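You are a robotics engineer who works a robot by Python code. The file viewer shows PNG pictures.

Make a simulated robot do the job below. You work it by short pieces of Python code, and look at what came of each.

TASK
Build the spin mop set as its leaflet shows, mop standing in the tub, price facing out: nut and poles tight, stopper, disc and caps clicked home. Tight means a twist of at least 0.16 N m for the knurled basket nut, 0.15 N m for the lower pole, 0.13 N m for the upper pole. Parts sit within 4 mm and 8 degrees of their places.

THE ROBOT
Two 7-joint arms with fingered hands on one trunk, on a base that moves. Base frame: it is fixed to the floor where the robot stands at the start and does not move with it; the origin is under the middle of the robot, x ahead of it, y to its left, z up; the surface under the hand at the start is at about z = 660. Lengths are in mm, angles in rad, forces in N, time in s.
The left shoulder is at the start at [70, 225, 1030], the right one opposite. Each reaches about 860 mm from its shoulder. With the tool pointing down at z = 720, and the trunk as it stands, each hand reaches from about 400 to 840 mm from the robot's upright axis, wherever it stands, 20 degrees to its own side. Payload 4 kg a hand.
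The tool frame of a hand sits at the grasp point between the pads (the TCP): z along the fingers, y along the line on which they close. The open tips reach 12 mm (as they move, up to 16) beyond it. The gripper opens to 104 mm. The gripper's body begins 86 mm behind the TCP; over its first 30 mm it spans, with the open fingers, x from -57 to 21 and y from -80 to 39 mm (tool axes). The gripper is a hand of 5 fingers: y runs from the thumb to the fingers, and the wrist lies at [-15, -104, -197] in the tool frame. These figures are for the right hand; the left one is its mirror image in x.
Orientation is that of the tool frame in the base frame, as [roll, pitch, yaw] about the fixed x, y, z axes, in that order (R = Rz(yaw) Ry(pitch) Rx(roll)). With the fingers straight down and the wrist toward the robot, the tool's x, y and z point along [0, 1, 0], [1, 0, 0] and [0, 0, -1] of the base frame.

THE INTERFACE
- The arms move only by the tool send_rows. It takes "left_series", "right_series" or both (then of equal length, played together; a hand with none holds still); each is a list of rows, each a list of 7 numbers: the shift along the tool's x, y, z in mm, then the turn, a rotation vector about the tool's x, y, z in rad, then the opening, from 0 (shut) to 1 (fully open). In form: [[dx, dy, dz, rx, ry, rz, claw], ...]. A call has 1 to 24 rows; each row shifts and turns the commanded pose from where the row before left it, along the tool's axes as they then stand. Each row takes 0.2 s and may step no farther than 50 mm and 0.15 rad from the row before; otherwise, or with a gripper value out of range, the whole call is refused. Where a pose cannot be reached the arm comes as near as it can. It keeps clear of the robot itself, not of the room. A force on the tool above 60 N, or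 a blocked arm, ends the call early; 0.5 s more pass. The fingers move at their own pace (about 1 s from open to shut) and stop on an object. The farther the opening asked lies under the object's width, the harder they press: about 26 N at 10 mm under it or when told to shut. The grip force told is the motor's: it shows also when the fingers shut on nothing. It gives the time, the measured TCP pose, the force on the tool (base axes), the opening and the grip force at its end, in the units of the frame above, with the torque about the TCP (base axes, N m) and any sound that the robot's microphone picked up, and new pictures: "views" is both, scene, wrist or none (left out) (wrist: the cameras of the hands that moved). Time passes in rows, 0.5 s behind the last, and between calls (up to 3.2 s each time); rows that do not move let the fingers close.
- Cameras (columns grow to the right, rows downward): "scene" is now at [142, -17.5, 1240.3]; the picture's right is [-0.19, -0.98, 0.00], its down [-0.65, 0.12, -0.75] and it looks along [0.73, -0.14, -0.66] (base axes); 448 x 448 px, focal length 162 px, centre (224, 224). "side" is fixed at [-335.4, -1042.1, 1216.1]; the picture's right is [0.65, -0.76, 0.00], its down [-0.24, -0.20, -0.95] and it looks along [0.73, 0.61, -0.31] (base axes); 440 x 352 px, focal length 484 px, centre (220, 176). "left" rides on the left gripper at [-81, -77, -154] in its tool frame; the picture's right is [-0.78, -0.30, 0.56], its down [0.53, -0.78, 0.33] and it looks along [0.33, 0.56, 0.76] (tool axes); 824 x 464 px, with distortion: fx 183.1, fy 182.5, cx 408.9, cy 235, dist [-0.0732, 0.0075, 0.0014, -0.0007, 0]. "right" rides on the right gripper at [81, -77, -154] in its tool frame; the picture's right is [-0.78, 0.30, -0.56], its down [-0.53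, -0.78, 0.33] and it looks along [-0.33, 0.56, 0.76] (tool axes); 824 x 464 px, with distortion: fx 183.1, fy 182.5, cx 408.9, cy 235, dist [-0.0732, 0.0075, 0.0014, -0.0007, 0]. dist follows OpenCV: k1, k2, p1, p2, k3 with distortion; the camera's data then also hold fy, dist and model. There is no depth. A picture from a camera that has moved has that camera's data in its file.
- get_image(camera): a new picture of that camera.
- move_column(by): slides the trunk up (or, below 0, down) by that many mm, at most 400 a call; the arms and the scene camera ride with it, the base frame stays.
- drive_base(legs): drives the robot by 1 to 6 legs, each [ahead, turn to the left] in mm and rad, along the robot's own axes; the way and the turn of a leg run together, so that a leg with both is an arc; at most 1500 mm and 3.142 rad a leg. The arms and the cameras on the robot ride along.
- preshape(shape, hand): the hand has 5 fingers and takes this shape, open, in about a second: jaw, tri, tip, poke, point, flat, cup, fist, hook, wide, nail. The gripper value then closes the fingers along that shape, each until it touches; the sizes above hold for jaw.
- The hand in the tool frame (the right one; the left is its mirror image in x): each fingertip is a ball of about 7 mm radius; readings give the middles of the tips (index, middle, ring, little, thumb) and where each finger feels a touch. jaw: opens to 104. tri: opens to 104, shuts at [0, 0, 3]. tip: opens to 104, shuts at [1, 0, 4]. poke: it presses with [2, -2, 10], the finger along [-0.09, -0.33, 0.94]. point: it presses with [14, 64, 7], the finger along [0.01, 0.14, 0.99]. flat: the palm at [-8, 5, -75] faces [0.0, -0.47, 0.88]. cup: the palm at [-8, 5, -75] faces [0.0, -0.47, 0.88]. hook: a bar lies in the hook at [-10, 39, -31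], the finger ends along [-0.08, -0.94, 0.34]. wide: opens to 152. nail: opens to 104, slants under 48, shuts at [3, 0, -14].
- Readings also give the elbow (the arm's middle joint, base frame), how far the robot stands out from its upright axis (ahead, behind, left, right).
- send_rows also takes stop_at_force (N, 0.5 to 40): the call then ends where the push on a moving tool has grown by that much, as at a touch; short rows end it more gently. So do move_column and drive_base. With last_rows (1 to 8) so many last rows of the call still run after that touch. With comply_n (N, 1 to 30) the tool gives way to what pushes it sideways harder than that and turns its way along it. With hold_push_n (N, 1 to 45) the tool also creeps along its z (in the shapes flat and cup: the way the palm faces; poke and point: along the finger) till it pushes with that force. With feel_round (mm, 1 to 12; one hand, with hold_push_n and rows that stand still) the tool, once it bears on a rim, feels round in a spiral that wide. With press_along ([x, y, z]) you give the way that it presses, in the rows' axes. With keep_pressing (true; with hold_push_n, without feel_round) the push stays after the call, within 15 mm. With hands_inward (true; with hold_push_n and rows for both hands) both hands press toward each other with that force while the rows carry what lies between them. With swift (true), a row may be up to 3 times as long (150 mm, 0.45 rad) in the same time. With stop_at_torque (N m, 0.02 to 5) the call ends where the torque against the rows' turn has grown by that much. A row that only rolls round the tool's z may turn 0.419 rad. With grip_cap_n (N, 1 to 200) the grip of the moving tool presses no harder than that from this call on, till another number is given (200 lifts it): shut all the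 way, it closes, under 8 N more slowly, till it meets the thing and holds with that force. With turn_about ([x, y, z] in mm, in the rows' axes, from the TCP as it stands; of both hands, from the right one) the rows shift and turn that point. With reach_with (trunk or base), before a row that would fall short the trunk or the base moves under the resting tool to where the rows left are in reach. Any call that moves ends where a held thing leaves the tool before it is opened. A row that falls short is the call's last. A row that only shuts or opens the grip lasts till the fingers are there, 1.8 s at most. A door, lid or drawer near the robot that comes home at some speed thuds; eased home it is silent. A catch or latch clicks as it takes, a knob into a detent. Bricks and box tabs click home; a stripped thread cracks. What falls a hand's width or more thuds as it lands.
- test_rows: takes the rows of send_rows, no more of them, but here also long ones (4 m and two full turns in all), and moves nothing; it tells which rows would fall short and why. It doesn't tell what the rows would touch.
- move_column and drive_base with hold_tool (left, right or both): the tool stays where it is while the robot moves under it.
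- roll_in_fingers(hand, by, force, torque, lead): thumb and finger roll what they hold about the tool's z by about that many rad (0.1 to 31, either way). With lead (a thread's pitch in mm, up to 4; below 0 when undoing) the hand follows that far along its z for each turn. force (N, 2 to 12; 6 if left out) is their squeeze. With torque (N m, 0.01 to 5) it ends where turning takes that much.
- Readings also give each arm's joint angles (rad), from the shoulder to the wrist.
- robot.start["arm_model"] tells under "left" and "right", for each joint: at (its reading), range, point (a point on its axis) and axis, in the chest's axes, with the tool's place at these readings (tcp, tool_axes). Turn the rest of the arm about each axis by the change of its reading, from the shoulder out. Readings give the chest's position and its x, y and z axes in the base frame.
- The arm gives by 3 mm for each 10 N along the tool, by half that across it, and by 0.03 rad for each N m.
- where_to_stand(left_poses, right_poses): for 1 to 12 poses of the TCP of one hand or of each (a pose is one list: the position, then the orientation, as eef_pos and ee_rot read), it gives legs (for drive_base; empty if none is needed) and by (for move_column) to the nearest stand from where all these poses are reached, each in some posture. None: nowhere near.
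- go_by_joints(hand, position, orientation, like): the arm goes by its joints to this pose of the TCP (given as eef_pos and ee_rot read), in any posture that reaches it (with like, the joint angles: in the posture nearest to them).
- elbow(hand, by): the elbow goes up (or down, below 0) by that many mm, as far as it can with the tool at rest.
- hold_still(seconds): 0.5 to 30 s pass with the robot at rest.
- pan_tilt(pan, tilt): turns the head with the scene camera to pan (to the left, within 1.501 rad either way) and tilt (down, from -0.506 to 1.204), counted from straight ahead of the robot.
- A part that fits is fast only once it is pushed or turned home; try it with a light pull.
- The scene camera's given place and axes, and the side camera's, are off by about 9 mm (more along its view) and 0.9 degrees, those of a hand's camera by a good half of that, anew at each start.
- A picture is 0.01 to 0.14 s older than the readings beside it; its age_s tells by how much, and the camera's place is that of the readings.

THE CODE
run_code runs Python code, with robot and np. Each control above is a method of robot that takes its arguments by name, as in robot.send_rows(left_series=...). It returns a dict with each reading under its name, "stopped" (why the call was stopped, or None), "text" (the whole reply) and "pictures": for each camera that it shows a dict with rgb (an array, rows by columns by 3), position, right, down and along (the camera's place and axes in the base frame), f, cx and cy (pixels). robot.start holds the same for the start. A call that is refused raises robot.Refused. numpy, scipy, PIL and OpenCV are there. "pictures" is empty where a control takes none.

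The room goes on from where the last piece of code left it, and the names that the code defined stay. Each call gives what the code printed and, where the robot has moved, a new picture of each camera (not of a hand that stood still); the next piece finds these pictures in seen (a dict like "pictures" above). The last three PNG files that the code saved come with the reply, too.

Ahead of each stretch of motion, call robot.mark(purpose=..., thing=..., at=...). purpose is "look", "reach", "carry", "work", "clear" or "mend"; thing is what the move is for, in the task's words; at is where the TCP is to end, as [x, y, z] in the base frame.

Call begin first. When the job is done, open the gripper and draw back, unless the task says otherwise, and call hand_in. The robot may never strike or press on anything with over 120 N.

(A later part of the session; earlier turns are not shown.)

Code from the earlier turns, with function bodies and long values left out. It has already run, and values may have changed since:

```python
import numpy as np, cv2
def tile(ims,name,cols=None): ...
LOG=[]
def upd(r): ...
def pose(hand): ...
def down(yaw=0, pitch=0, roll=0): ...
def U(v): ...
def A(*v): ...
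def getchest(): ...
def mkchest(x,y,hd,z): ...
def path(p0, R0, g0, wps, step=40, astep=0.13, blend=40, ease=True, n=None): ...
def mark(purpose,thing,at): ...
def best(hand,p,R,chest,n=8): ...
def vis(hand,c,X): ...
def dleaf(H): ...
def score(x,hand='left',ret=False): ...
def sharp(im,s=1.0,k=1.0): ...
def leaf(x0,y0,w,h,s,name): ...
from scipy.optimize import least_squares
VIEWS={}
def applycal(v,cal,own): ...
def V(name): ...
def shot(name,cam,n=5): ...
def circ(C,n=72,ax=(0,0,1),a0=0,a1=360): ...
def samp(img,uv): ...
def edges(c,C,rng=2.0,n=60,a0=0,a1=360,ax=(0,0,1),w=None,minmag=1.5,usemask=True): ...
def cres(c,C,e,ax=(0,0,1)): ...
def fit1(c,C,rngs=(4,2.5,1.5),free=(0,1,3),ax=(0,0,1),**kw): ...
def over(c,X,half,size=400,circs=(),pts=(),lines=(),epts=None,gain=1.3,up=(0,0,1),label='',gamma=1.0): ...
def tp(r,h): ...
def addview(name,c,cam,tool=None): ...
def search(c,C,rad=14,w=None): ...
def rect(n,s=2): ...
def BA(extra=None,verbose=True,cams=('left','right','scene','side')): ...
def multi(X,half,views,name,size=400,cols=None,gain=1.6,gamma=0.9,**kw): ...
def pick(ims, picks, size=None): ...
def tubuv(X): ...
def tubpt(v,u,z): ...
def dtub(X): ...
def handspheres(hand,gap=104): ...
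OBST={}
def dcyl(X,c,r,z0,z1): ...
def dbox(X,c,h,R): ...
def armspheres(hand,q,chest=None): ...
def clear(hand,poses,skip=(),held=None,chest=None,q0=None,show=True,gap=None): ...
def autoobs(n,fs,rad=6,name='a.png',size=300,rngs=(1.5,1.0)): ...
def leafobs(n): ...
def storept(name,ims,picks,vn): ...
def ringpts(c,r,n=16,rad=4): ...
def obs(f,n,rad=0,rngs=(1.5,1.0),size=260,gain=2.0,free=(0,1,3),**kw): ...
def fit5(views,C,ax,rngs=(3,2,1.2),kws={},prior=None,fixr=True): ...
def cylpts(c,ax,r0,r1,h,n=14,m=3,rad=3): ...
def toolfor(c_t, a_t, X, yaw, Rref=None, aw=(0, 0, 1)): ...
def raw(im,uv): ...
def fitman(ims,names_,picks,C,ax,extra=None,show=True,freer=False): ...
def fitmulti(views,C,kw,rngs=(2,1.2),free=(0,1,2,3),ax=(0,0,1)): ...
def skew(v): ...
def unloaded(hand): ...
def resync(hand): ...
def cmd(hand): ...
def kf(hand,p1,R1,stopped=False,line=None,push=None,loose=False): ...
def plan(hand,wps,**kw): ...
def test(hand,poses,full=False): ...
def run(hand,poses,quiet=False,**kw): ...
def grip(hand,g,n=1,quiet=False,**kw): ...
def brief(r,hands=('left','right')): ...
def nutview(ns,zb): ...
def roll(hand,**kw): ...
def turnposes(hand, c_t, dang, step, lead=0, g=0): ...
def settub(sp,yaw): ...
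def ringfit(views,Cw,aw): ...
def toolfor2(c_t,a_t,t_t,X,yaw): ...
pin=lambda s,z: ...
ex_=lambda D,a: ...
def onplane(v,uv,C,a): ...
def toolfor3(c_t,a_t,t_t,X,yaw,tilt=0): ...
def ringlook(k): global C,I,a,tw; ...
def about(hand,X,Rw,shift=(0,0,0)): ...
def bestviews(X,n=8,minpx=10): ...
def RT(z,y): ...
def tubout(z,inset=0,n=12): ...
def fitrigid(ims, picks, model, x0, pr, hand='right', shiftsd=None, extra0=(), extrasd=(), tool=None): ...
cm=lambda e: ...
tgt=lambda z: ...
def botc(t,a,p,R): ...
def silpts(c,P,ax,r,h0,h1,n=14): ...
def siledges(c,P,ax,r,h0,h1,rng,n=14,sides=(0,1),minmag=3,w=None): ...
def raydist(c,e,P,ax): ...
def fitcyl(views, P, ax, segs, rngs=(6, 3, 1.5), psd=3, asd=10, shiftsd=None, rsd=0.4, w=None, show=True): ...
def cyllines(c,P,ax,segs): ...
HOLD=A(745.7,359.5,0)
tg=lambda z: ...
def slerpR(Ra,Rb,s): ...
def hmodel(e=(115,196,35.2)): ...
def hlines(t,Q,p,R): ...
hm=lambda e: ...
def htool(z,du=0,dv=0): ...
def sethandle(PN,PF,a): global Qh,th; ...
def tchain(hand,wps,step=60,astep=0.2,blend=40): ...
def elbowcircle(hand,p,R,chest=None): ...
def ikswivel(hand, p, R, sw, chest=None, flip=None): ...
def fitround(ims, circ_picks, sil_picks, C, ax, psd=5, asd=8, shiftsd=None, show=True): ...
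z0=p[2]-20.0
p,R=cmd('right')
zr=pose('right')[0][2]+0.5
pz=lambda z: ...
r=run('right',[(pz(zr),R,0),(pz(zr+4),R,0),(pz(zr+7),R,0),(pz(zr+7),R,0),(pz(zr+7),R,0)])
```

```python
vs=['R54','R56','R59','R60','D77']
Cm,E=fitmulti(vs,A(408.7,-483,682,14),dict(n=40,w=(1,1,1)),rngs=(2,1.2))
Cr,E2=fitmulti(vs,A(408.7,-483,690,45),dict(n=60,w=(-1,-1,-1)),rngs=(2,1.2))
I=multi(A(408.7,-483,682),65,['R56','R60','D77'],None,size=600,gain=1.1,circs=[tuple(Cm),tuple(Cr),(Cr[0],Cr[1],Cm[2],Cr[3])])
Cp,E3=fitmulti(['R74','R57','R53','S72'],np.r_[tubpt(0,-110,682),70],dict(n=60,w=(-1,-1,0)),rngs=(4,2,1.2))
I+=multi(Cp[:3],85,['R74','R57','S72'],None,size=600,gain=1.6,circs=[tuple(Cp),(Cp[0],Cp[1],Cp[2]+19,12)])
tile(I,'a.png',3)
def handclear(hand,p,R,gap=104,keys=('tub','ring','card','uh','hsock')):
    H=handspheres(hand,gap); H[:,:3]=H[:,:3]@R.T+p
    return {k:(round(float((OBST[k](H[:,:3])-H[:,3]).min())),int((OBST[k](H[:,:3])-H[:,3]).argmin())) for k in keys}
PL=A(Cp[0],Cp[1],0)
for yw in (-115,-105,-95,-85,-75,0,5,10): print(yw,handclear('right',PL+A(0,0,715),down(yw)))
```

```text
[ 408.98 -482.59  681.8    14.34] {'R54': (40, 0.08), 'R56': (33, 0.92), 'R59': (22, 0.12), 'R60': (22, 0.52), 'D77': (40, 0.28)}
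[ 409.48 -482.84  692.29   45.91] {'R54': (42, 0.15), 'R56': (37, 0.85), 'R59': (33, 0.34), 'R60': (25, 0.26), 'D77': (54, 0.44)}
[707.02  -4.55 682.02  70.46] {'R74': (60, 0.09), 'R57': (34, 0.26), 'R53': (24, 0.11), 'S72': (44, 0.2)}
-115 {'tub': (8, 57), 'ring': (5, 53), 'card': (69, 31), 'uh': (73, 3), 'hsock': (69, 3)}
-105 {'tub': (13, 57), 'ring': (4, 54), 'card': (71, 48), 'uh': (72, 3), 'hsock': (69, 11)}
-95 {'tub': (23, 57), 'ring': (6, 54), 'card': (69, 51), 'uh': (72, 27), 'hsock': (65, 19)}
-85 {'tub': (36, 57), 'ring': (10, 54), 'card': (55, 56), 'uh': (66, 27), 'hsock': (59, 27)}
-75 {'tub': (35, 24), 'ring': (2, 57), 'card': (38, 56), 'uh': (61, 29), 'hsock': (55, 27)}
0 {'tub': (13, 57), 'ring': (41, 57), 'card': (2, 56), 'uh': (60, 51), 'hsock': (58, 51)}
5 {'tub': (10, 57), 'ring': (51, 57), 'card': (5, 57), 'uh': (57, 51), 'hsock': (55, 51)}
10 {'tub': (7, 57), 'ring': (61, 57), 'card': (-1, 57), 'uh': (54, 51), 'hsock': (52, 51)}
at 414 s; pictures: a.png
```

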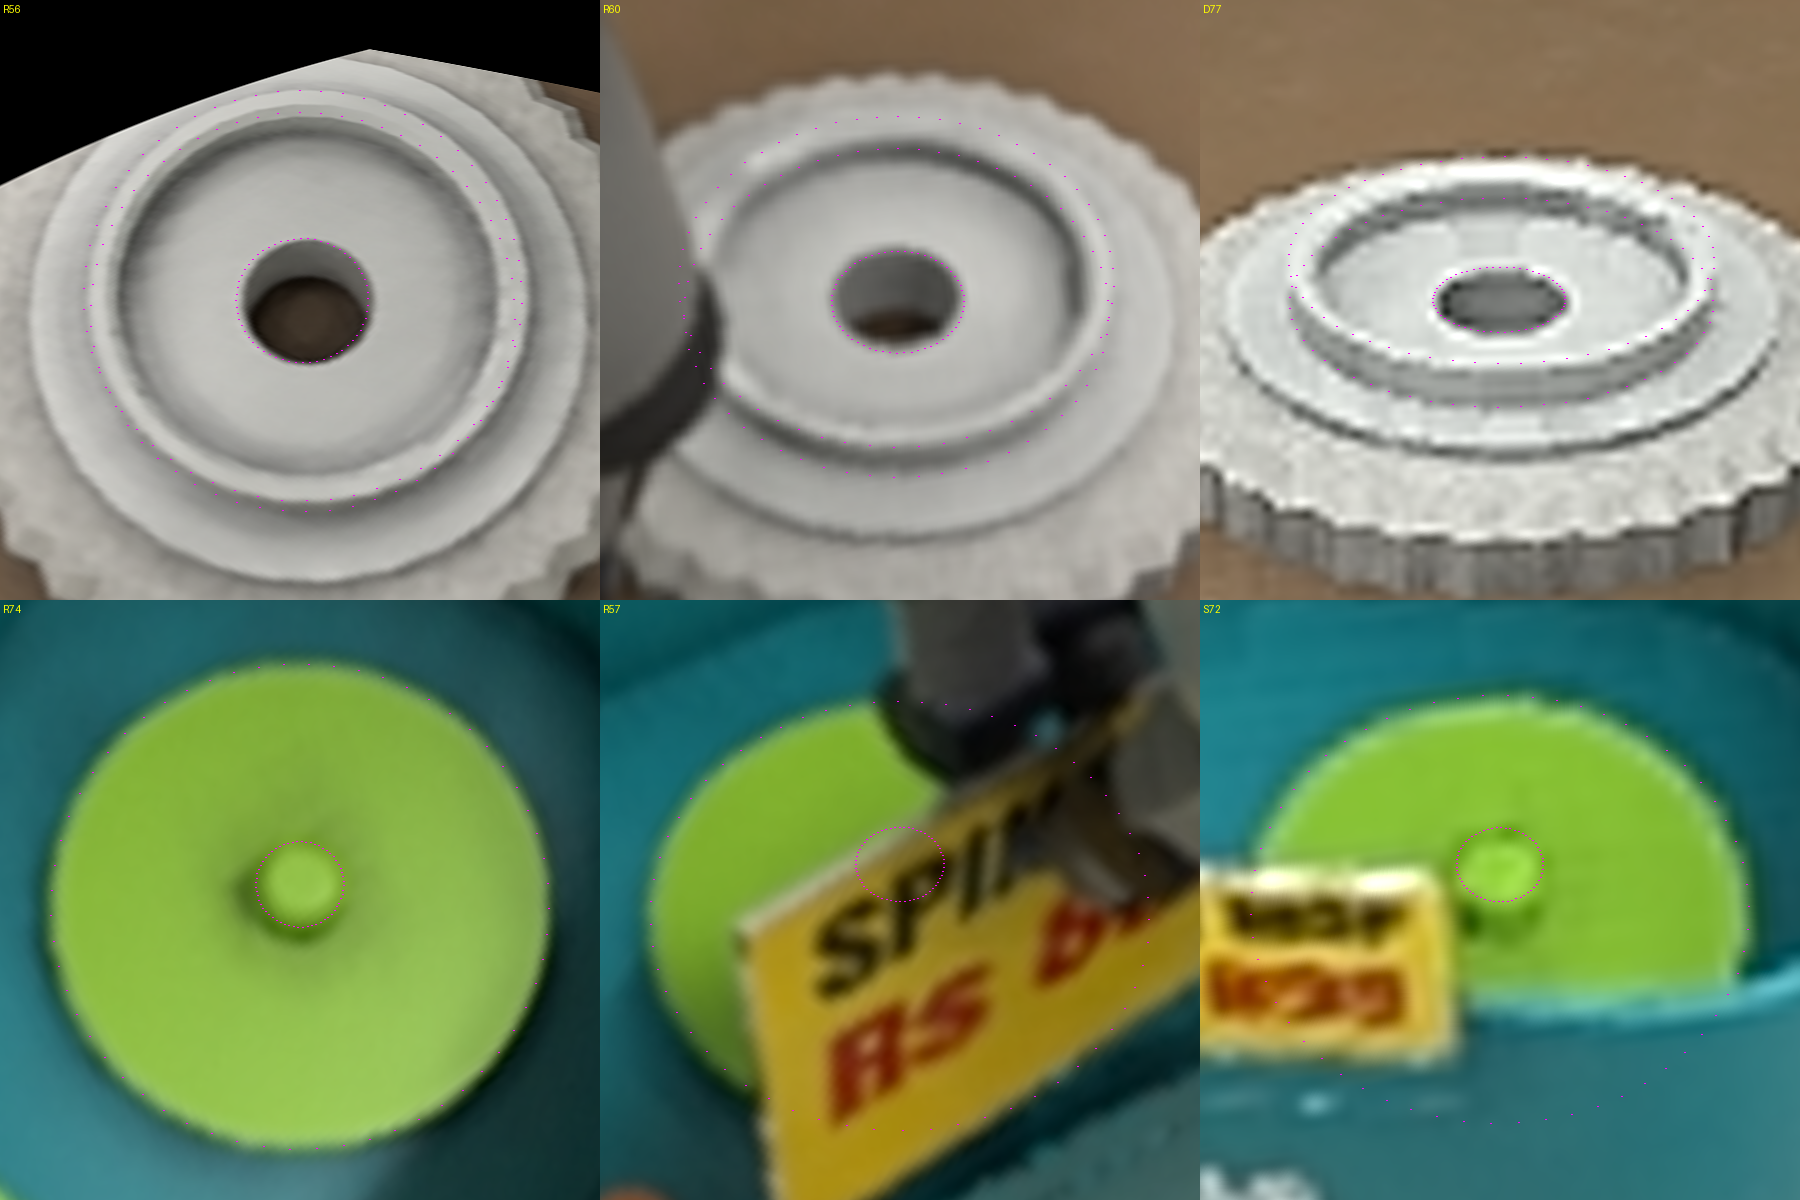

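```python
for r_ in LOG:
    if r_.get('right_finger_gap',0)>90: print(r_['time_s'],r_['right_shape'],r_['right_finger_gap'],r_['right_fingertips'])
MP=A(409.3,-482.7,0); OBST['bottle']=lambda X: np.minimum(dcyl(X,HOLD,21.5,775,860),dcyl(X,HOLD,15,775,898))
p,R=cmd('right'); dz=170
for yw in (-30,-50,-70):
    Rm=down(yw); pm=MP-Rm@A(0,0.5,0)
    st=A(p[0],p[1],925+dz)
    ps=path(st,R,0.5,[(A(760,-20,1070),down(15),0.6),(A(720,-300,1050),down(-10),0.8),(pm+A(90,-5,860),down(yw*0.8),1.0),(pm+A(5,0,770),Rm,1.0),(pm+A(0,0,735),Rm,1.0)],step=48,blend=110)
    print(yw,len(ps),test('right',[(a-A(0,0,dz),b,c) for a,b,c in ps+[(pm+A(0,0,693),Rm,1)]]))
    clear('right',ps,chest=(getchest()[0]+A(0,0,dz),getchest()[1]))
ch=mkchest(160.8,0.7,15,1230)
for sw in (30,60,90,120):
    q=ikswivel('right',PL+A(0,0,715),down(-85),sw,ch); print(sw,q)
    if q is not None: clear('right',[(PL+A(0,0,715),down(-85),1)],q0=q,chest=ch)
```

```text
2.2 jaw 103.6 [[6.6, 57.7, 2.8], [-10.8, 59.1, 4.2], [-27.3, 59.1, -0.1], [-42.7, 56.7, -19.3], [0.0, -58.9, 2.1]]
4.2 jaw 103.8 [[6.6, 57.7, 2.8], [-10.8, 59.1, 4.2], [-27.3, 59.1, -0.1], [-42.7, 56.7, -19.3], [0.0, -58.9, 2.1]]
6.9 jaw 103.8 [[6.6, 57.7, 2.8], [-10.8, 59.1, 4.2], [-27.3, 59.1, -0.1], [-42.7, 56.7, -19.3], [0.0, -58.9, 2.1]]
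7.8 jaw 103.8 [[6.6, 57.7, 2.8], [-10.8, 59.1, 4.2], [-27.3, 59.1, -0.1], [-42.7, 56.7, -19.3], [0.0, -58.9, 2.1]]
12.0 jaw 103.8 [[6.6, 57.7, 2.8], [-10.8, 59.1, 4.2], [-27.3, 59.1, -0.1], [-42.7, 56.7, -19.3], [0.0, -58.9, 2.1]]
13.3 jaw 103.8 [[6.6, 57.7, 2.8], [-10.8, 59.1, 4.2], [-27.3, 59.1, -0.1], [-42.7, 56.7, -19.3], [0.0, -58.9, 2.1]]
15.0 jaw 103.8 [[6.6, 57.7, 2.8], [-10.8, 59.1, 4.2], [-27.3, 59.1, -0.1], [-42.7, 56.7, -19.3], [0.0, -58.9, 2.1]]
18.5 jaw 103.8 [[6.6, 57.7, 2.8], [-10.8, 59.1, 4.2], [-27.3, 59.1, -0.1], [-42.7, 56.7, -19.3], [0.0, -58.9, 2.1]]
20.2 jaw 103.8 [[6.6, 57.7, 2.8], [-10.8, 59.1, 4.2], [-27.3, 59.1, -0.1], [-42.7, 56.7, -19.3], [0.0, -58.9, 2.1]]
22.1 jaw 103.8 [[6.6, 57.7, 2.8], [-10.8, 59.1, 4.2], [-27.3, 59.1, -0.1], [-42.7, 56.7, -19.3], [0.0, -58.9, 2.1]]
23.1 jaw 103.8 [[6.6, 57.7, 2.8], [-10.8, 59.1, 4.2], [-27.3, 59.1, -0.1], [-42.7, 56.7, -19.3], [0.0, -58.9, 2.1]]
25.3 jaw 103.8 [[6.6, 57.7, 2.8], [-10.8, 59.1, 4.2], [-27.3, 59.1, -0.1], [-42.7, 56.7, -19.3], [0.0, -58.9, 2.1]]
26.8 jaw 103.8 [[6.6, 57.7, 2.8], [-10.8, 59.1, 4.2], [-27.3, 59.1, -0.1], [-42.7, 56.7, -19.3], [0.0, -58.9, 2.1]]
30.3 jaw 103.8 [[6.6, 57.7, 2.8], [-10.8, 59.1, 4.2], [-27.3, 59.1, -0.1], [-42.7, 56.7, -19.3], [0.0, -58.9, 2.1]]
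31.4 jaw 103.8 [[6.6, 57.7, 2.8], [-10.8, 59.1, 4.2], [-27.3, 59.1, -0.1], [-42.7, 56.7, -19.3], [0.0, -58.9, 2.1]]
32.8 jaw 103.8 [[6.6, 57.7, 2.8], [-10.8, 59.1, 4.2], [-27.3, 59.1, -0.1], [-42.7, 56.7, -19.3], [0.0, -58.9, 2.1]]
34.3 jaw 103.8 [[6.6, 57.7, 2.8], [-10.8, 59.1, 4.2], [-27.3, 59.1, -0.1], [-42.7, 56.7, -19.3], [0.0, -58.9, 2.1]]
38.5 jaw 103.8 [[6.6, 57.7, 2.8], [-10.8, 59.1, 4.2], [-27.3, 59.1, -0.1], [-42.7, 56.7, -19.3], [0.0, -58.9, 2.1]]
40.9 jaw 103.8 [[6.6, 57.7, 2.8], [-10.8, 59.1, 4.2], [-27.3, 59.1, -0.1], [-42.7, 56.7, -19.3], [0.0, -58.9, 2.1]]
42.9 jaw 103.8 [[6.6, 57.7, 2.8], [-10.8, 59.1, 4.2], [-27.3, 59.1, -0.1], [-42.7, 56.7, -19.3], [0.0, -58.9, 2.1]]
44.4 jaw 103.8 [[6.6, 57.7, 2.8], [-10.8, 59.1, 4.2], [-27.3, 59.1, -0.1], [-42.7, 56.7, -19.3], [0.0, -58.9, 2.1]]
45.7 jaw 103.8 [[6.6, 57.7, 2.8], [-10.8, 59.1, 4.2], [-27.3, 59.1, -0.1], [-42.7, 56.7, -19.3], [0.0, -58.9, 2.1]]
48.5 jaw 103.8 [[6.6, 57.7, 2.8], [-10.8, 59.1, 4.2], [-27.3, 59.1, -0.1], [-42.7, 56.7, -19.3], [0.0, -58.9, 2.1]]
49.7 jaw 103.8 [[6.6, 57.7, 2.8], [-10.8, 59.1, 4.2], [-27.3, 59.1, -0.1], [-42.7, 56.7, -19.3], [0.0, -58.9, 2.1]]
51.2 jaw 103.8 [[6.6, 57.7, 2.8], [-10.8, 59.1, 4.2], [-27.3, 59.1, -0.1], [-42.7, 56.7, -19.3], [0.0, -58.9, 2.1]]
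55.6 jaw 103.8 [[6.6, 57.7, 2.8], [-10.8, 59.1, 4.2], [-27.3, 59.1, -0.1], [-42.7, 56.7, -19.3], [0.0, -58.9, 2.1]]
56.8 jaw 103.8 [[6.6, 57.7, 2.8], [-10.8, 59.1, 4.2], [-27.3, 59.1, -0.1], [-42.7, 56.7, -19.3], [0.0, -58.9, 2.1]]
58.7 jaw 103.8 [[6.6, 57.7, 2.8], [-10.8, 59.1, 4.2], [-27.3, 59.1, -0.1], [-42.7, 56.7, -19.3], [0.0, -58.9, 2.1]]
59.6 jaw 103.8 [[6.6, 57.7, 2.8], [-10.8, 59.1, 4.2], [-27.3, 59.1, -0.1], [-42.7, 56.7, -19.3], [0.0, -58.9, 2.1]]
60.5 jaw 103.8 [[6.6, 57.7, 2.8], [-10.8, 59.1, 4.2], [-27.3, 59.1, -0.1], [-42.7, 56.7, -19.3], [0.0, -58.9, 2.1]]
61.4 jaw 103.8 [[6.6, 57.7, 2.8], [-10.8, 59.1, 4.2], [-27.3, 59.1, -0.1], [-42.7, 56.7, -19.3], [0.0, -58.9, 2.1]]
63.1 jaw 103.8 [[6.6, 57.7, 2.8], [-10.8, 59.1, 4.2], [-27.3, 59.1, -0.1], [-42.7, 56.7, -19.3], [0.0, -58.9, 2.1]]
63.6 jaw 103.8 [[6.6, 57.7, 2.8], [-10.8, 59.1, 4.2], [-27.3, 59.1, -0.1], [-42.7, 56.7, -19.3], [0.0, -58.9, 2.1]]
67.4 jaw 103.8 [[6.6, 57.7, 2.8], [-10.8, 59.1, 4.2], [-27.3, 59.1, -0.1], [-42.7, 56.7, -19.3], [0.0, -58.9, 2.1]]
69.1 jaw 103.8 [[6.6, 57.7, 2.8], [-10.8, 59.1, 4.2], [-27.3, 59.1, -0.1], [-42.7, 56.7, -19.3], [0.0, -58.9, 2.1]]
96.5 tri 97.8 [[9.3, 55.9, 4.1], [-10.1, 59.2, 4.2], [-25.6, -7.3, -50.9], [-37.4, -9.1, -55.5], [-0.7, -59.9, 2.1]]
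120.7 tri 103.1 [[8.8, 57.8, 3.3], [-7.8, 57.8, 4.3], [-23.8, -6.7, -55.5], [-35.8, -9.0, -62.5], [-0.2, -59.9, 1.3]]
121.6 tip 98.0 [[-0.1, 58.0, 2.4], [-8.8, -2.5, -44.6], [-23.8, -6.7, -55.5], [-35.8, -9.0, -62.5], [0.0, -59.4, 2.1]]
270.4 tri 101.2 [[9.2, 57.3, 3.3], [-9.4, 54.7, 4.1], [-24.8, -6.8, -55.5], [-36.1, -9.2, -62.3], [0.2, -58.7, 2.5]]
362.4 tri 99.1 [[8.1, 54.8, 4.1], [-9.3, 59.3, 4.0], [-24.9, -7.3, -55.9], [-35.7, -7.6, -61.6], [-0.5, -60.6, 0.9]]
363.5 tri 99.8 [[8.0, 51.3, 5.0], [-9.3, 56.7, 3.9], [-24.9, -7.3, -55.9], [-35.7, -7.6, -61.6], [-0.1, -56.6, 2.2]]
364.4 tri 94.7 [[8.8, 54.3, 3.8], [-9.6, 54.0, 3.8], [-24.9, -7.3, -55.9], [-36.5, -8.8, -62.0], [0.0, -55.8, 2.3]]
383.1 tri 96.5 [[8.9, 57.6, 2.5], [-8.1, 58.6, 3.7], [-25.4, -6.9, -55.8], [-35.8, -8.0, -62.0], [-0.6, -59.7, 2.2]]
-30 25 every row is in reach
n 25 ikerr 6.3 margin 0.03 qend [ 0.07  1.42 -1.77  1.75 -0.66 -0.98  2.97] | hand-mop 28@24#0, hand-uh 40@10#32
-50 25 every row is in reach
n 25 ikerr 13.2 margin 0.03 qend [-0.05  1.4  -1.55  1.82 -0.33 -1.04  2.97] | hand-mop 28@24#0, hand-uh 40@10#32
-70 25 every row is in reach
n 25 ikerr 0.1 margin 0.03 qend [-0.27  1.37 -1.19  1.84 -0.02 -1.1   2.96] | hand-mop 28@24#0, hand-uh 40@10#32
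30 [ 0.63 -0.   -0.79  0.94 -0.02 -1.89  2.32]
n 1 ikerr 0.0 margin 0.11 qend [ 0.63 -0.   -0.79  0.94 -0.02 -1.89  2.32] | arm-card -3@0#8, hand-ring 10@0#54, hand-plate 21@0#0, arm-ring 23@0#14, hand-tub 36@0#57, hand-table 44@0#0, arm-tub 47@0#10, hand-card 55@0#56, hand-hsock 59@0#27
60 [ 0.83  0.12 -1.27  0.94 -2.63  1.83 -0.58]
n 1 ikerr 0.0 margin 0.17 qend [ 0.83  0.12 -1.27  0.94 -2.63  1.83 -0.58] | hand-ring 10@0#54, hand-plate 21@0#0, arm-ring 23@0#14, arm-card 24@0#8, hand-tub 36@0#57, hand-table 44@0#0, arm-uh 46@0#4, hand-card 55@0#56, hand-hsock 59@0#27
90 [ 1.06  0.13 -1.77  0.94 -2.13  1.67 -0.4 ]
n 1 ikerr 0.0 margin 0.34 qend [ 1.06  0.13 -1.77  0.94 -2.13  1.67 -0.4 ] | hand-ring 10@0#54, hand-plate 21@0#0, arm-ring 23@0#14, arm-uh 27@0#4, hand-tub 36@0#57, arm-card 44@0#10, hand-table 44@0#0, hand-card 55@0#56, hand-hsock 59@0#27
120 [ 1.27  0.03 -2.26  0.94 -1.67  1.44 -0.32]
n 1 ikerr 0.0 margin 0.30 qend [ 1.27  0.03 -2.26  0.94 -1.67  1.44 -0.32] | hand-ring 10@0#54, hand-plate 21@0#0, arm-ring 23@0#14, hand-tub 36@0#57, hand-table 44@0#0, arm-card 51@0#12, arm-uh 51@0#4, hand-card 55@0#56, hand-hsock 59@0#27
at 414 s; pictures: scene, side
```

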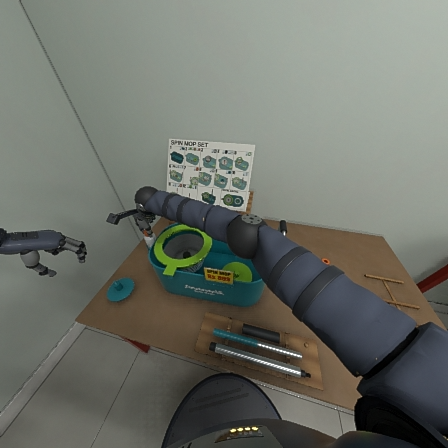

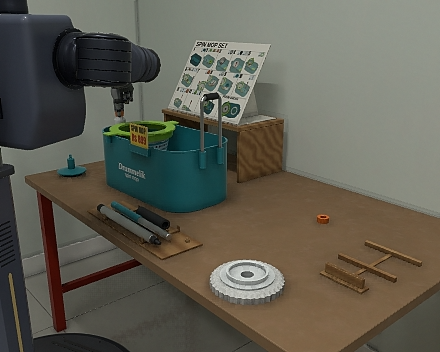

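```python
p,R=cmd('right'); dz=170
Rm=down(-15); pm=MP-Rm@A(0,0.0,0)
ps0=[(A(p[0],p[1],882),R,0),(A(p[0],p[1],881.3),R,0.2),(A(p[0],p[1],881.3),R,0.32),(A(p[0],p[1],882),R,0.42),(A(p[0],p[1],892),R,0.46),(A(p[0],p[1],908),R,0.46),(A(p[0],p[1],922),R,0.46)]
st=A(p[0],p[1],922+dz)
ps=path(st,R,0.5,[(A(760,-20,1070),down(20),0.6),(A(720,-300,1050),down(0),0.8),(pm+A(100,-5,850),down(-12),1.0),(pm+A(5,0,765),Rm,1.0),(pm+A(0,0,730),Rm,1.0)],n=24,blend=110)
print(max(np.linalg.norm(a[0]-b[0]) for a,b in zip(ps[:-1],ps[1:])))
ps=path(st,R,0.5,[(A(760,-20,1070),down(20),0.6),(A(720,-300,1050),down(0),0.8),(pm+A(100,-5,850),down(-12),1.0),(pm+A(5,0,765),Rm,1.0),(pm+A(0,0,730),Rm,1.0)],step=48,blend=110)
t=test('right',[(a-A(0,0,dz),b,c) for a,b,c in ps+[(pm+A(0,0,693),Rm,1)]]); print(len(ps),t)
if t.startswith('every'):
    mark('clear','nozzle cap',st)
    r=run('right',ps0,quiet=True)
    r=upd(robot.move_column(by=dz)); resync('right'); resync('left')
    mark('reach','mop head',pm+A(0,0,693))
    ps=plan('right',[(A(760,-20,1070),down(20),0.6),(A(720,-300,1050),down(0),0.8),(pm+A(100,-5,850),down(-12),1.0),(pm+A(5,0,765),Rm,1.0),(pm+A(0,0,730),Rm,1.0)],step=48,blend=110)
    r=run('right',ps); print(r['right_elbow'],r['right_fingertips'])
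    shot('R78','right'); shot('D78','side'); shot('S78','scene'); shot('L78','left')
    I=multi(A(408.7,-483,690),85,['R78','D78'],None,size=600,gain=1.1,circs=[tuple(Cm),(MP[0],MP[1],691.5,45.5)])+multi(HOLD+A(0,0,850),70,['L78'],None,size=600,gain=1.4)
    tile(I,'a.png',3)
```

```text
50.15479923168398
26 every row is in reach
  | right joints allow a turn about the tool's z of: [3.316, -0.349]
right p [408.1, -483.0, 728.7] z [0.004, 0.0, -1.0] yaw -14.9 F [-0.2, -1.2, 0.1] T [0.03, -0.03, 0.02] gap 99.8 gf 0.1
    q [0.25, 1.403, -2.021, 1.667, -0.909, -0.96, 3.011] t 426.9 chest z 1296.7
    cmd [ 409.07 -482.61  729.27]
[380.4, -509.0, 1224.3] [[9.0, 58.7, 3.5], [-9.0, 59.5, 4.2], [-25.2, -6.4, -54.6], [-35.5, -7.9, -61.6], [-0.4, -59.8, 1.6]]
at 427 s; pictures: scene, right, left, side, a.png
```

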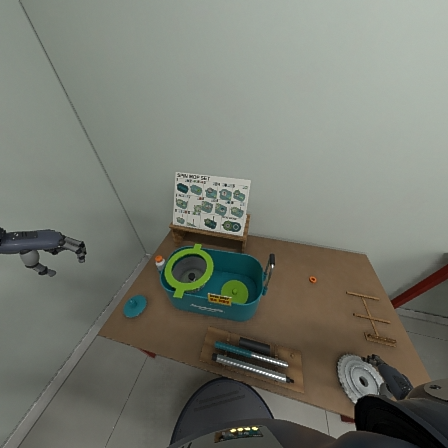

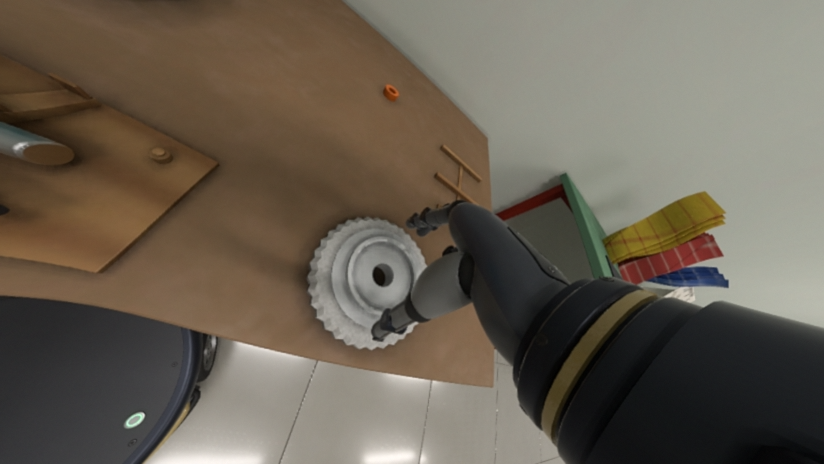

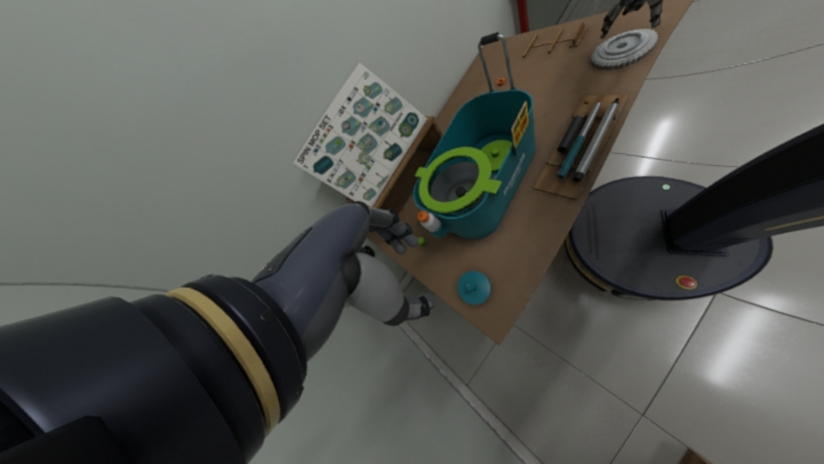

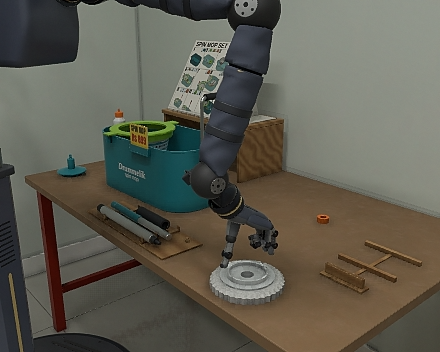

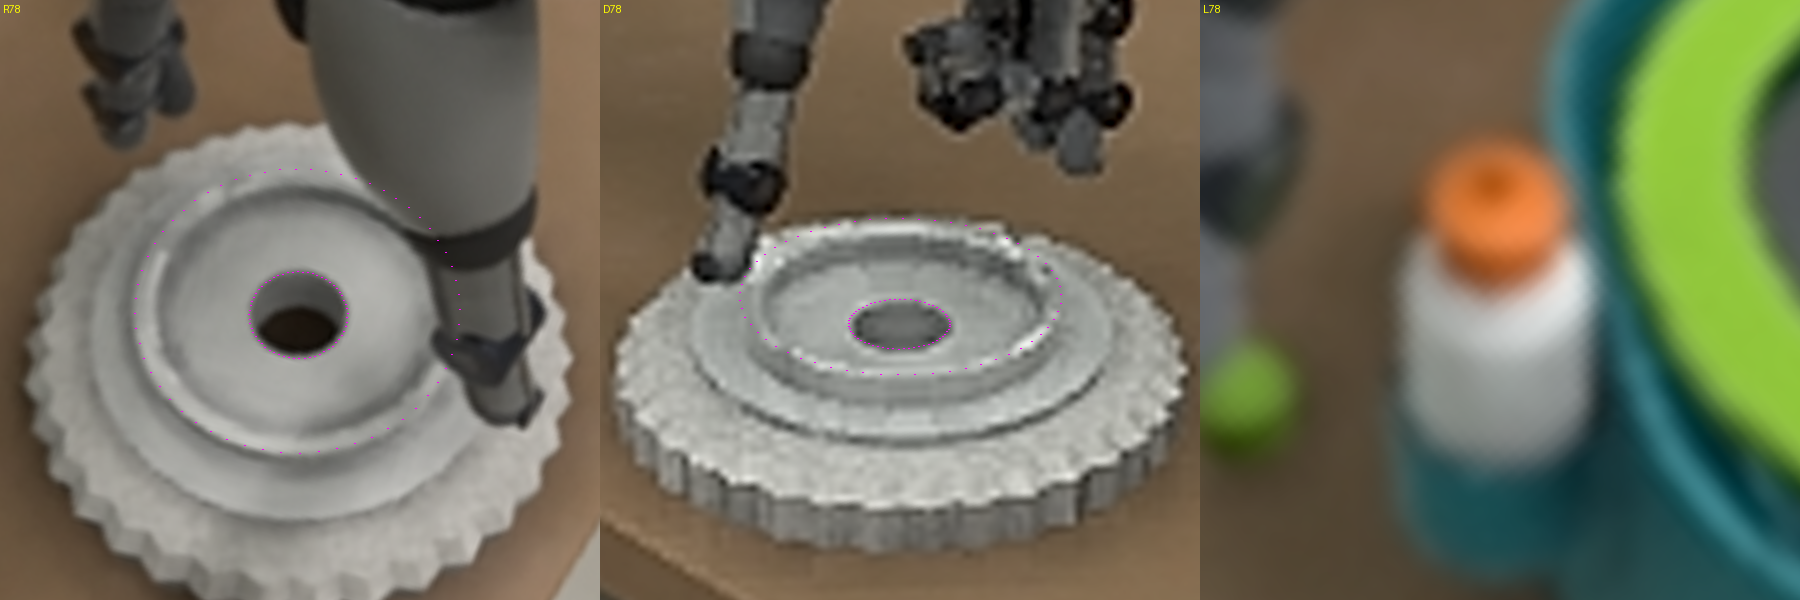

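```python
Rm=down(-15,1.0); X=A(409.1,-482.7,0)
ps=[(X+A(0,0,z),Rm,1.0) for z in (720,708,702,699,696.5,694.5,692.5,690.5)]
print(test('right',ps))
r=run('right',ps,stop_at_force=2.5); print(r['right_fingertips'])
r=grip('right',0.72,n=1,hold_push_n=2,grip_cap_n=24); print(r['right_fingertips'])
shot('R79','right'); shot('D79','side')
I=multi(A(408.7,-483,690),75,['R79','D79'],'a.png',size=800,gain=1.1)
```

```text
every row is in reach
  | right joints allow a turn about the tool's z of: [4.538, -0.349]
  | stopped in row 8 (right hand): the force on the tool changed by as much as was asked; the commanded pose now lies on the row's line, as far along as the tool got
right p [408.5, -481.6, 693.3] z [0.017, -0.001, -1.0] yaw -15.0 F [-1.0, -0.4, 1.6] T [0.03, -0.02, 0.01] gap 99.7 gf 0.0
    q [0.009, 1.299, -1.756, 1.52, -0.932, -0.93, 3.019] t 429.7 chest z 1298.1 touch [None, [-9.0, 59.5, 9.8], None, None, [0.2, -56.8, 7.5]]
    cmd [ 408.66 -481.94  693.29]
[[9.0, 58.7, 3.5], [-9.0, 59.5, 4.2], [-25.2, -6.4, -54.6], [-35.5, -7.9, -61.6], [-0.2, -60.4, 1.1]]
  | right joints allow a turn about the tool's z of: [4.538, -0.349]
right p [407.4, -482.7, 694.5] z [0.014, -0.002, -1.0] yaw -15.0 F [0.3, 0.8, 5.2] T [0.07, 0.18, -0.02] gap 95.7 gf 24.3
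    q [0.01, 1.302, -1.756, 1.525, -0.93, -0.925, 3.019] t 430.4 chest z 1298.2 touch [[8.0, 46.2, 5.3], [-5.5, 56.1, 11.7], None, None, [-1.1, -49.6, 4.0]]
    cmd [ 408.33 -482.16  692.18]
[[8.9, 49.8, 5.3], [-9.6, 54.7, 4.2], [-25.1, -6.7, -55.6], [-36.3, -7.8, -63.7], [-0.3, -52.6, 3.9]]
at 430 s; pictures: scene, right, side, a.png
```

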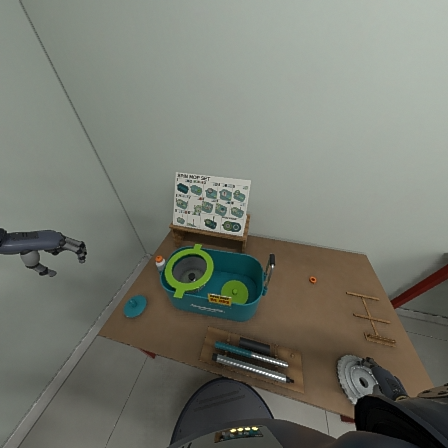

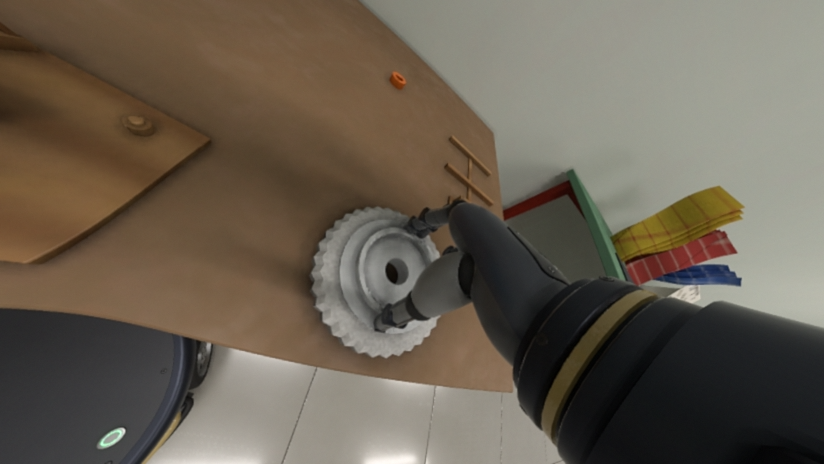

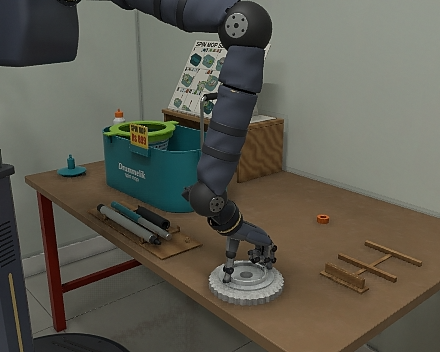

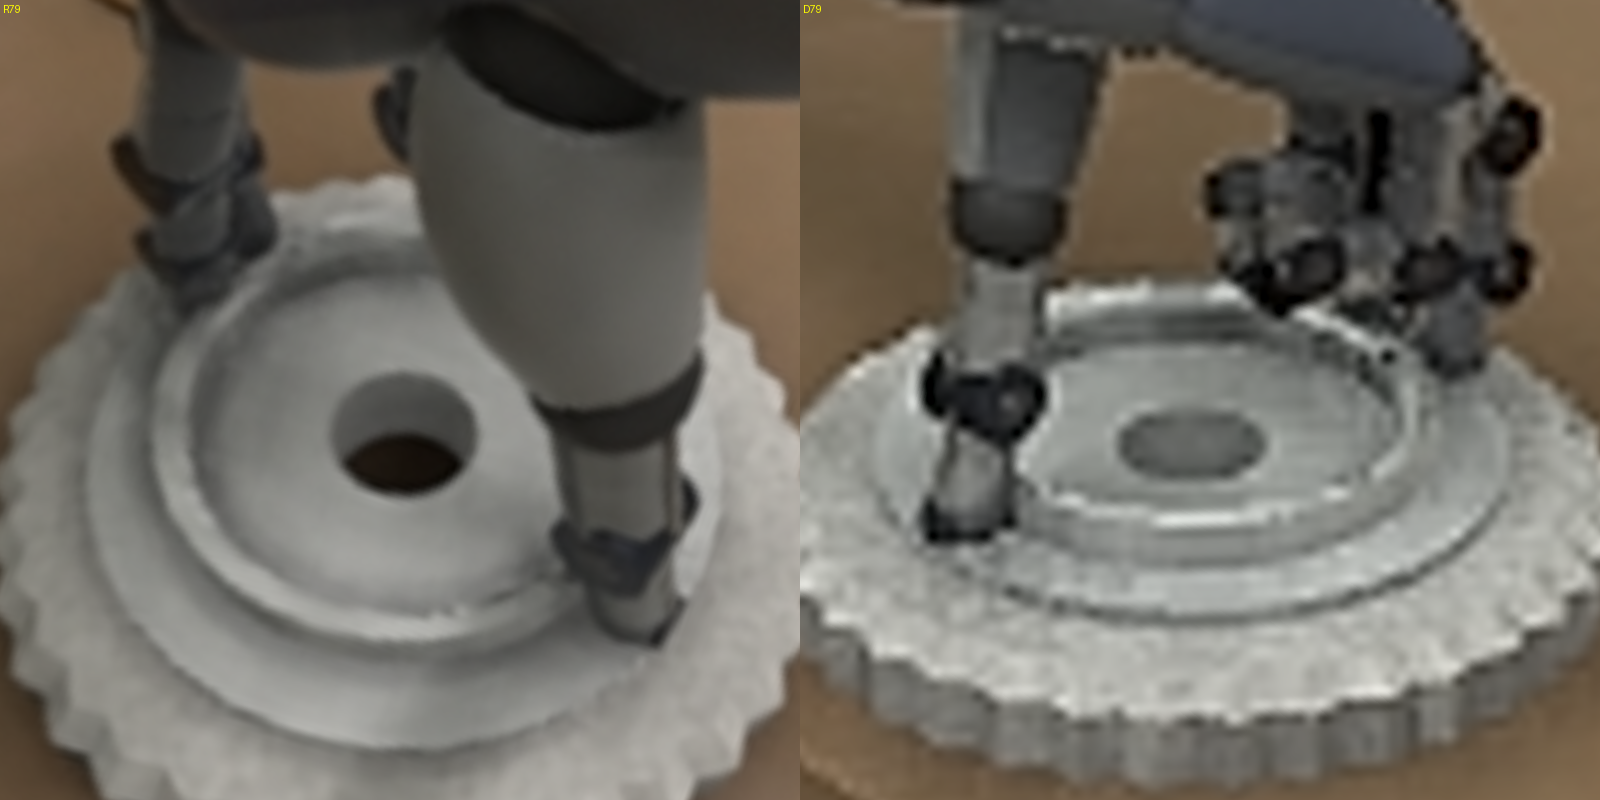

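```python
p,R=cmd('right'); p0m,R0m=pose('right')
mark('carry','mop head',PL+A(0,0,716))
r=run('right',[(p+A(0,0,z),R,0.72) for z in (1.5,2.5,2.5,4,8,15,24,24,24)]); print(r['right_fingertips'])
shot('R80','right'); shot('D80','side'); shot('S80','scene')
p,R=pose('right'); mt=R0m.T@(A(409.1,-482.7,691.5)-p0m); ma=R0m.T@A(0,0,1)
def mopc(p,R): return [tuple(p+R@mt)+(45.5,R@ma),tuple(p+R@(mt-ma*9.5))+(14.3,R@ma),tuple(p+R@(mt-ma*9.5))+(60,R@ma)]
I=multi(p-A(0,0,10),90,['R80','D80','S80'],'a.png',size=600,gain=1.1,circs=mopc(p,R))
```

```text
| right joints allow a turn about the tool's z of: [3.491, -0.349]
right p [408.3, -482.7, 717.5] z [0.016, -0.002, -1.0] yaw -15.0 F [0.2, 0.4, -0.4] T [0.01, -0.01, 0.02] gap 95.0 gf 23.8
    q [0.005, 1.374, -1.749, 1.618, -0.93, -0.941, 2.993] t 432.3 chest z 1298.1 mean force [-0.21, 0.62, -0.42] touch [[7.9, 43.7, 4.3], [-4.4, 57.5, 12.3], None, None, [0.4, -47.3, 1.6]]
    cmd [ 408.31 -482.34  717.06]
[[8.7, 48.1, 5.4], [-9.6, 54.7, 4.2], [-25.2, -4.5, -65.7], [-36.4, -4.8, -71.0], [-1.0, -50.5, 4.4]]
at 432 s; pictures: scene, right, side, a.png
```

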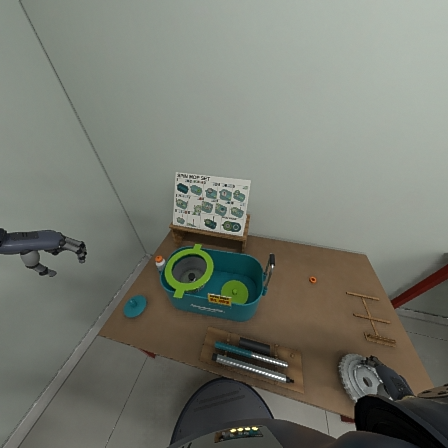

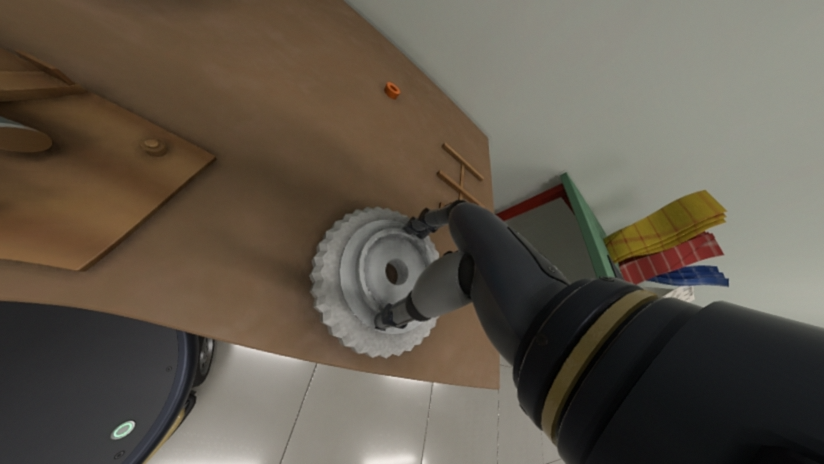

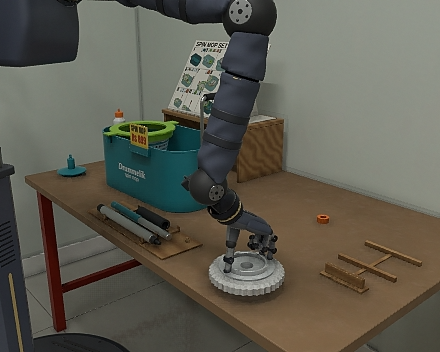

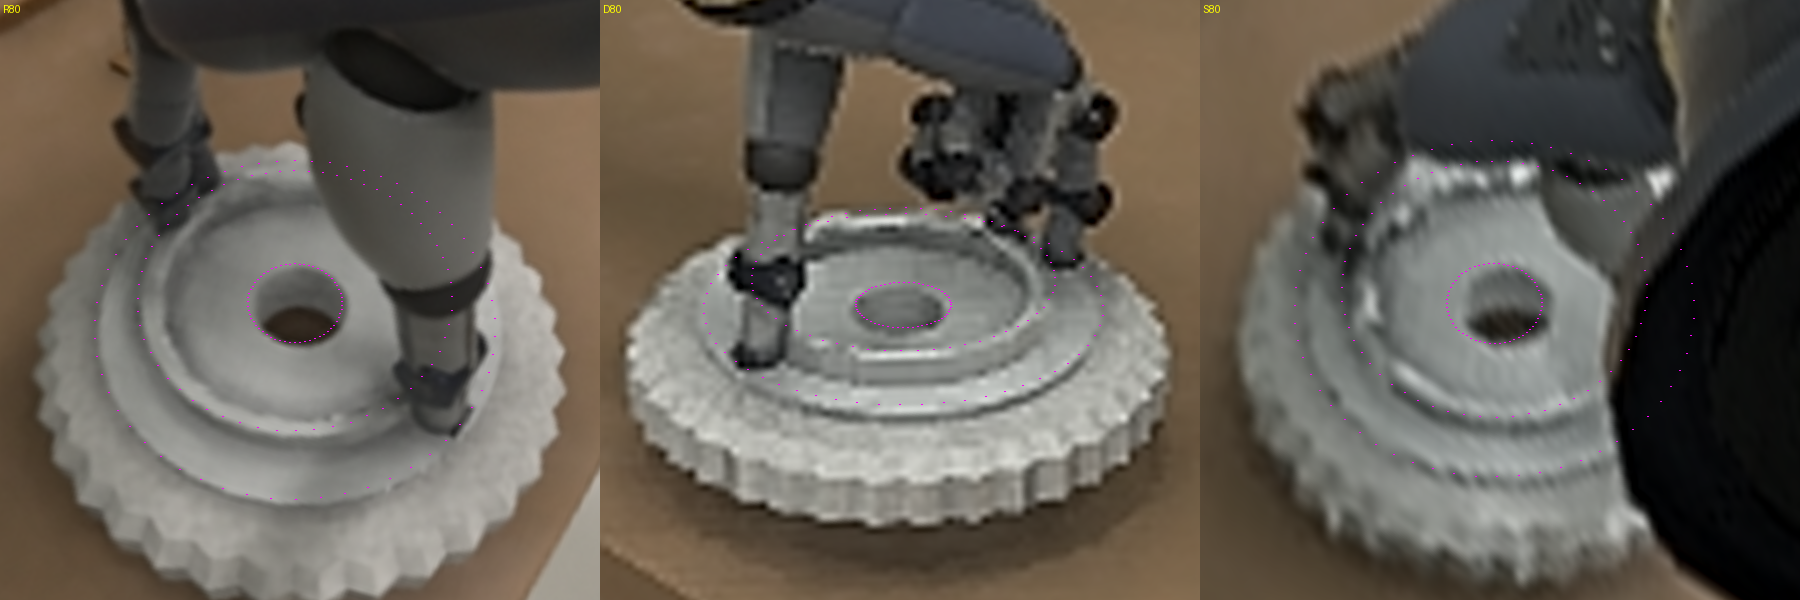

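```python
r=upd(robot.hold_still(seconds=3)); brief(r,('right',)); print(r['right_fingertips'])
shot('R81','right'); shot('D81','side')
p,R=pose('right')
def mopfit(views,C,a):
    ax=U(a); e1=U(np.cross(ax,[0.3,1,0.1])); e2=np.cross(ax,e1); x=np.r_[C,0,0]; cs={n:V(n) for n in views}
    un=lambda x:(x[:3],U(ax+e1*x[3]/100+e2*x[4]/100)); cc=[(0,45.6,(-1,-1,-1)),(-9.5,14.2,(1,1,1)),(-9.5,60,(-1,-1,-1))]
    for rg in (2.0,1.2):
        C_,a_=un(x); E={(n,k):edges(cs[n],np.r_[C_+a_*c_[0],c_[1]],rg,ax=a_,n=60,w=c_[2]) for n in views for k,c_ in enumerate(cc)}
        def f(x):
            C_,a_=un(x); return np.concatenate([cres(cs[n],np.r_[C_+a_*cc[k][0],cc[k][1]],e,a_) for (n,k),e in E.items() if len(e)])
        x=least_squares(f,x,loss='cauchy',f_scale=0.3).x
    C_,a_=un(x); return C_,a_,float(np.median(np.abs(f(x))))
for n in ('R79','R80','R81'):
    p_,R_=VIEWS[n]['tool']; C_,a_,m=mopfit([n],p_+R_@mt,R_@ma); print(n,R_.T@(C_-p_),np.round(R_.T@a_,3).tolist(),m)
held=cylpts(mt-ma*18,ma,82,82,14,n=20,m=2,rad=1)
OBST.pop('mop',None)
Rp=down(-85,1.0)
ps=plan('right',[(A(520,-480,850),down(-25,1),0.72),(A(725,-330,1068),down(-55,1),0.72),(A(735,-120,1075),down(-75,1),0.72),(PL+A(0,0,1062),Rp,0.72),(PL+A(0,0,960),Rp,0.72)],step=46,blend=70)
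print(len(ps),test('right',ps)); clear('right',ps,held=held)
print(test('right',ps[::2]+[(PL+A(0,0,z),Rp,0.72) for z in (960,900,840,785)]))
```

```text
right p [408.2, -482.6, 717.2] z [0.016, -0.0, -1.0] yaw -14.9 F [0.9, -0.5, -1.4] T [-0.03, 0.01, 0.01] gap 96.0 gf 24.1
    q [0.005, 1.374, -1.749, 1.618, -0.93, -0.941, 2.993] t 435.3 chest z 1298.1 mean force [0.03, -0.07, -0.81] touch [[7.4, 44.3, 3.7], [-4.3, 56.7, 12.1], None, None, [-1.2, -46.8, 1.1]]
[[8.1, 48.2, 6.9], [-8.8, 55.2, 4.9], [-25.0, -3.4, -64.8], [-36.4, -4.8, -71.0], [-1.1, -51.7, 4.5]]
R79 [ 1.12 -0.7   2.71] [0.016, 0.011, -1.0] 0.12982836957790464
R80 [-0.01 -0.48  3.04] [0.002, 0.008, -1.0] 0.11330417568679813
R81 [-0.44 -1.21  3.15] [-0.006, 0.014, -1.0] 0.1082690053378966
21 every row is in reach
n 21 ikerr 0.2 margin 0.03 qend [ 1.49  0.26 -1.91  1.38  1.4  -1.85  2.89] | held-uh 20@17#24, held-table 38@0#34, held-card 49@20#39, hand-uh 50@16#16
every row is in reach
at 435 s; pictures: scene, side
```

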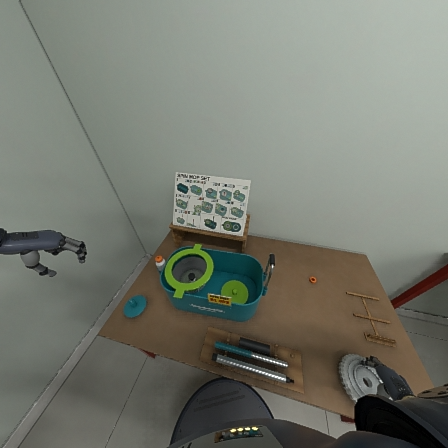

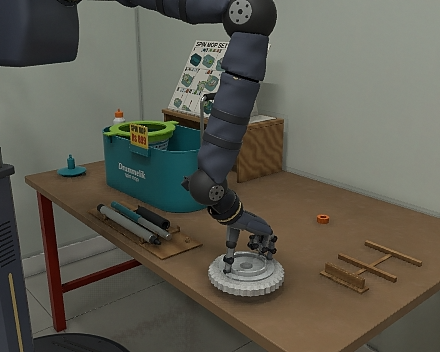

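```python
ps=plan('right',[(A(520,-480,850),down(-25,1),0.72),(A(725,-330,1070),down(-55,1),0.72),(A(730,-120,1076),down(-75,1),0.72),(PL+A(0,6,1072),Rp,0.72),(PL+A(0,0,950),Rp,0.72)],step=46,blend=50)
t=test('right',ps); print(len(ps),t); clear('right',ps,held=held)
if t.startswith('every') and len(ps)<=24:
    r=run('right',ps); print(r['right_elbow'],r['right_fingertips'])
    shot('R82','right'); shot('S82','scene')
    p,R=pose('right'); C_,a_,m=mopfit(['R82'],p+R@A(-0.5,-1.2,3.2),R@ma); print(R.T@(C_-p),np.round(R.T@a_,3).tolist(),m,C_,a_)
    ch=(getchest()[0]-A(0,0,70),getchest()[1])
    clear('right',[(PL+A(0,0,z),Rp,1) for z in np.linspace(880,715,12)],chest=ch,held=held,skip=('plate',))
```

```text
22 every row is in reach
n 22 ikerr 0.2 margin 0.03 qend [ 1.49  0.25 -1.93  1.37  1.4  -1.82  2.89] | held-uh 27@13#34, held-table 38@0#34, held-card 46@21#39, hand-uh 52@14#32
  | right joints allow a turn about the tool's z of: [2.967, -0.524]
  | stopped in row 3 (right hand): the held thing left the tool; the commanded pose is now the measured one
right p [436.5, -481.8, 752.5] z [0.018, -0.002, -1.0] yaw -17.5 F [-0.2, -0.8, -0.5] T [0.01, -0.01, 0.0] gap 65.1 gf 0.1
    q [0.045, 1.487, -1.7, 1.749, -0.845, -0.888, 2.918] t 436.3 chest z 1298.0
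    cmd [ 436.5 -481.8  752.5]
[370.3, -516.3, 1252.6] [[8.8, 40.7, 4.0], [-8.8, 39.4, 3.4], [-25.6, -6.9, -59.5], [-35.6, -7.5, -65.5], [-0.2, -39.9, 4.3]]
[-3.01 -2.16  6.38] [-0.038, -0.046, -0.998] 0.2570193826001596 [ 433.65 -484.03  746.08] [-0.07 -0.02  1.  ]
n 12 ikerr 0.0 margin 0.03 qend [ 1.08  0.11 -1.83  0.92  1.05 -1.66  2.75] | hand-ring 7@11#54, held-table 19@11#33, arm-ring 21@11#14, arm-uh 25@9#4, held-ring 28@1#14, held-tub 30@0#24, hand-tub 36@11#57, held-uh 38@0#24, held-hsock 41@0#25, hand-table 43@11#32, arm-card 43@11#10, hand-hsock 45@4#24, held-card 46@0#39, hand-uh 47@0#24, hand-card 55@11#56
at 436 s; pictures: scene, right, side
```

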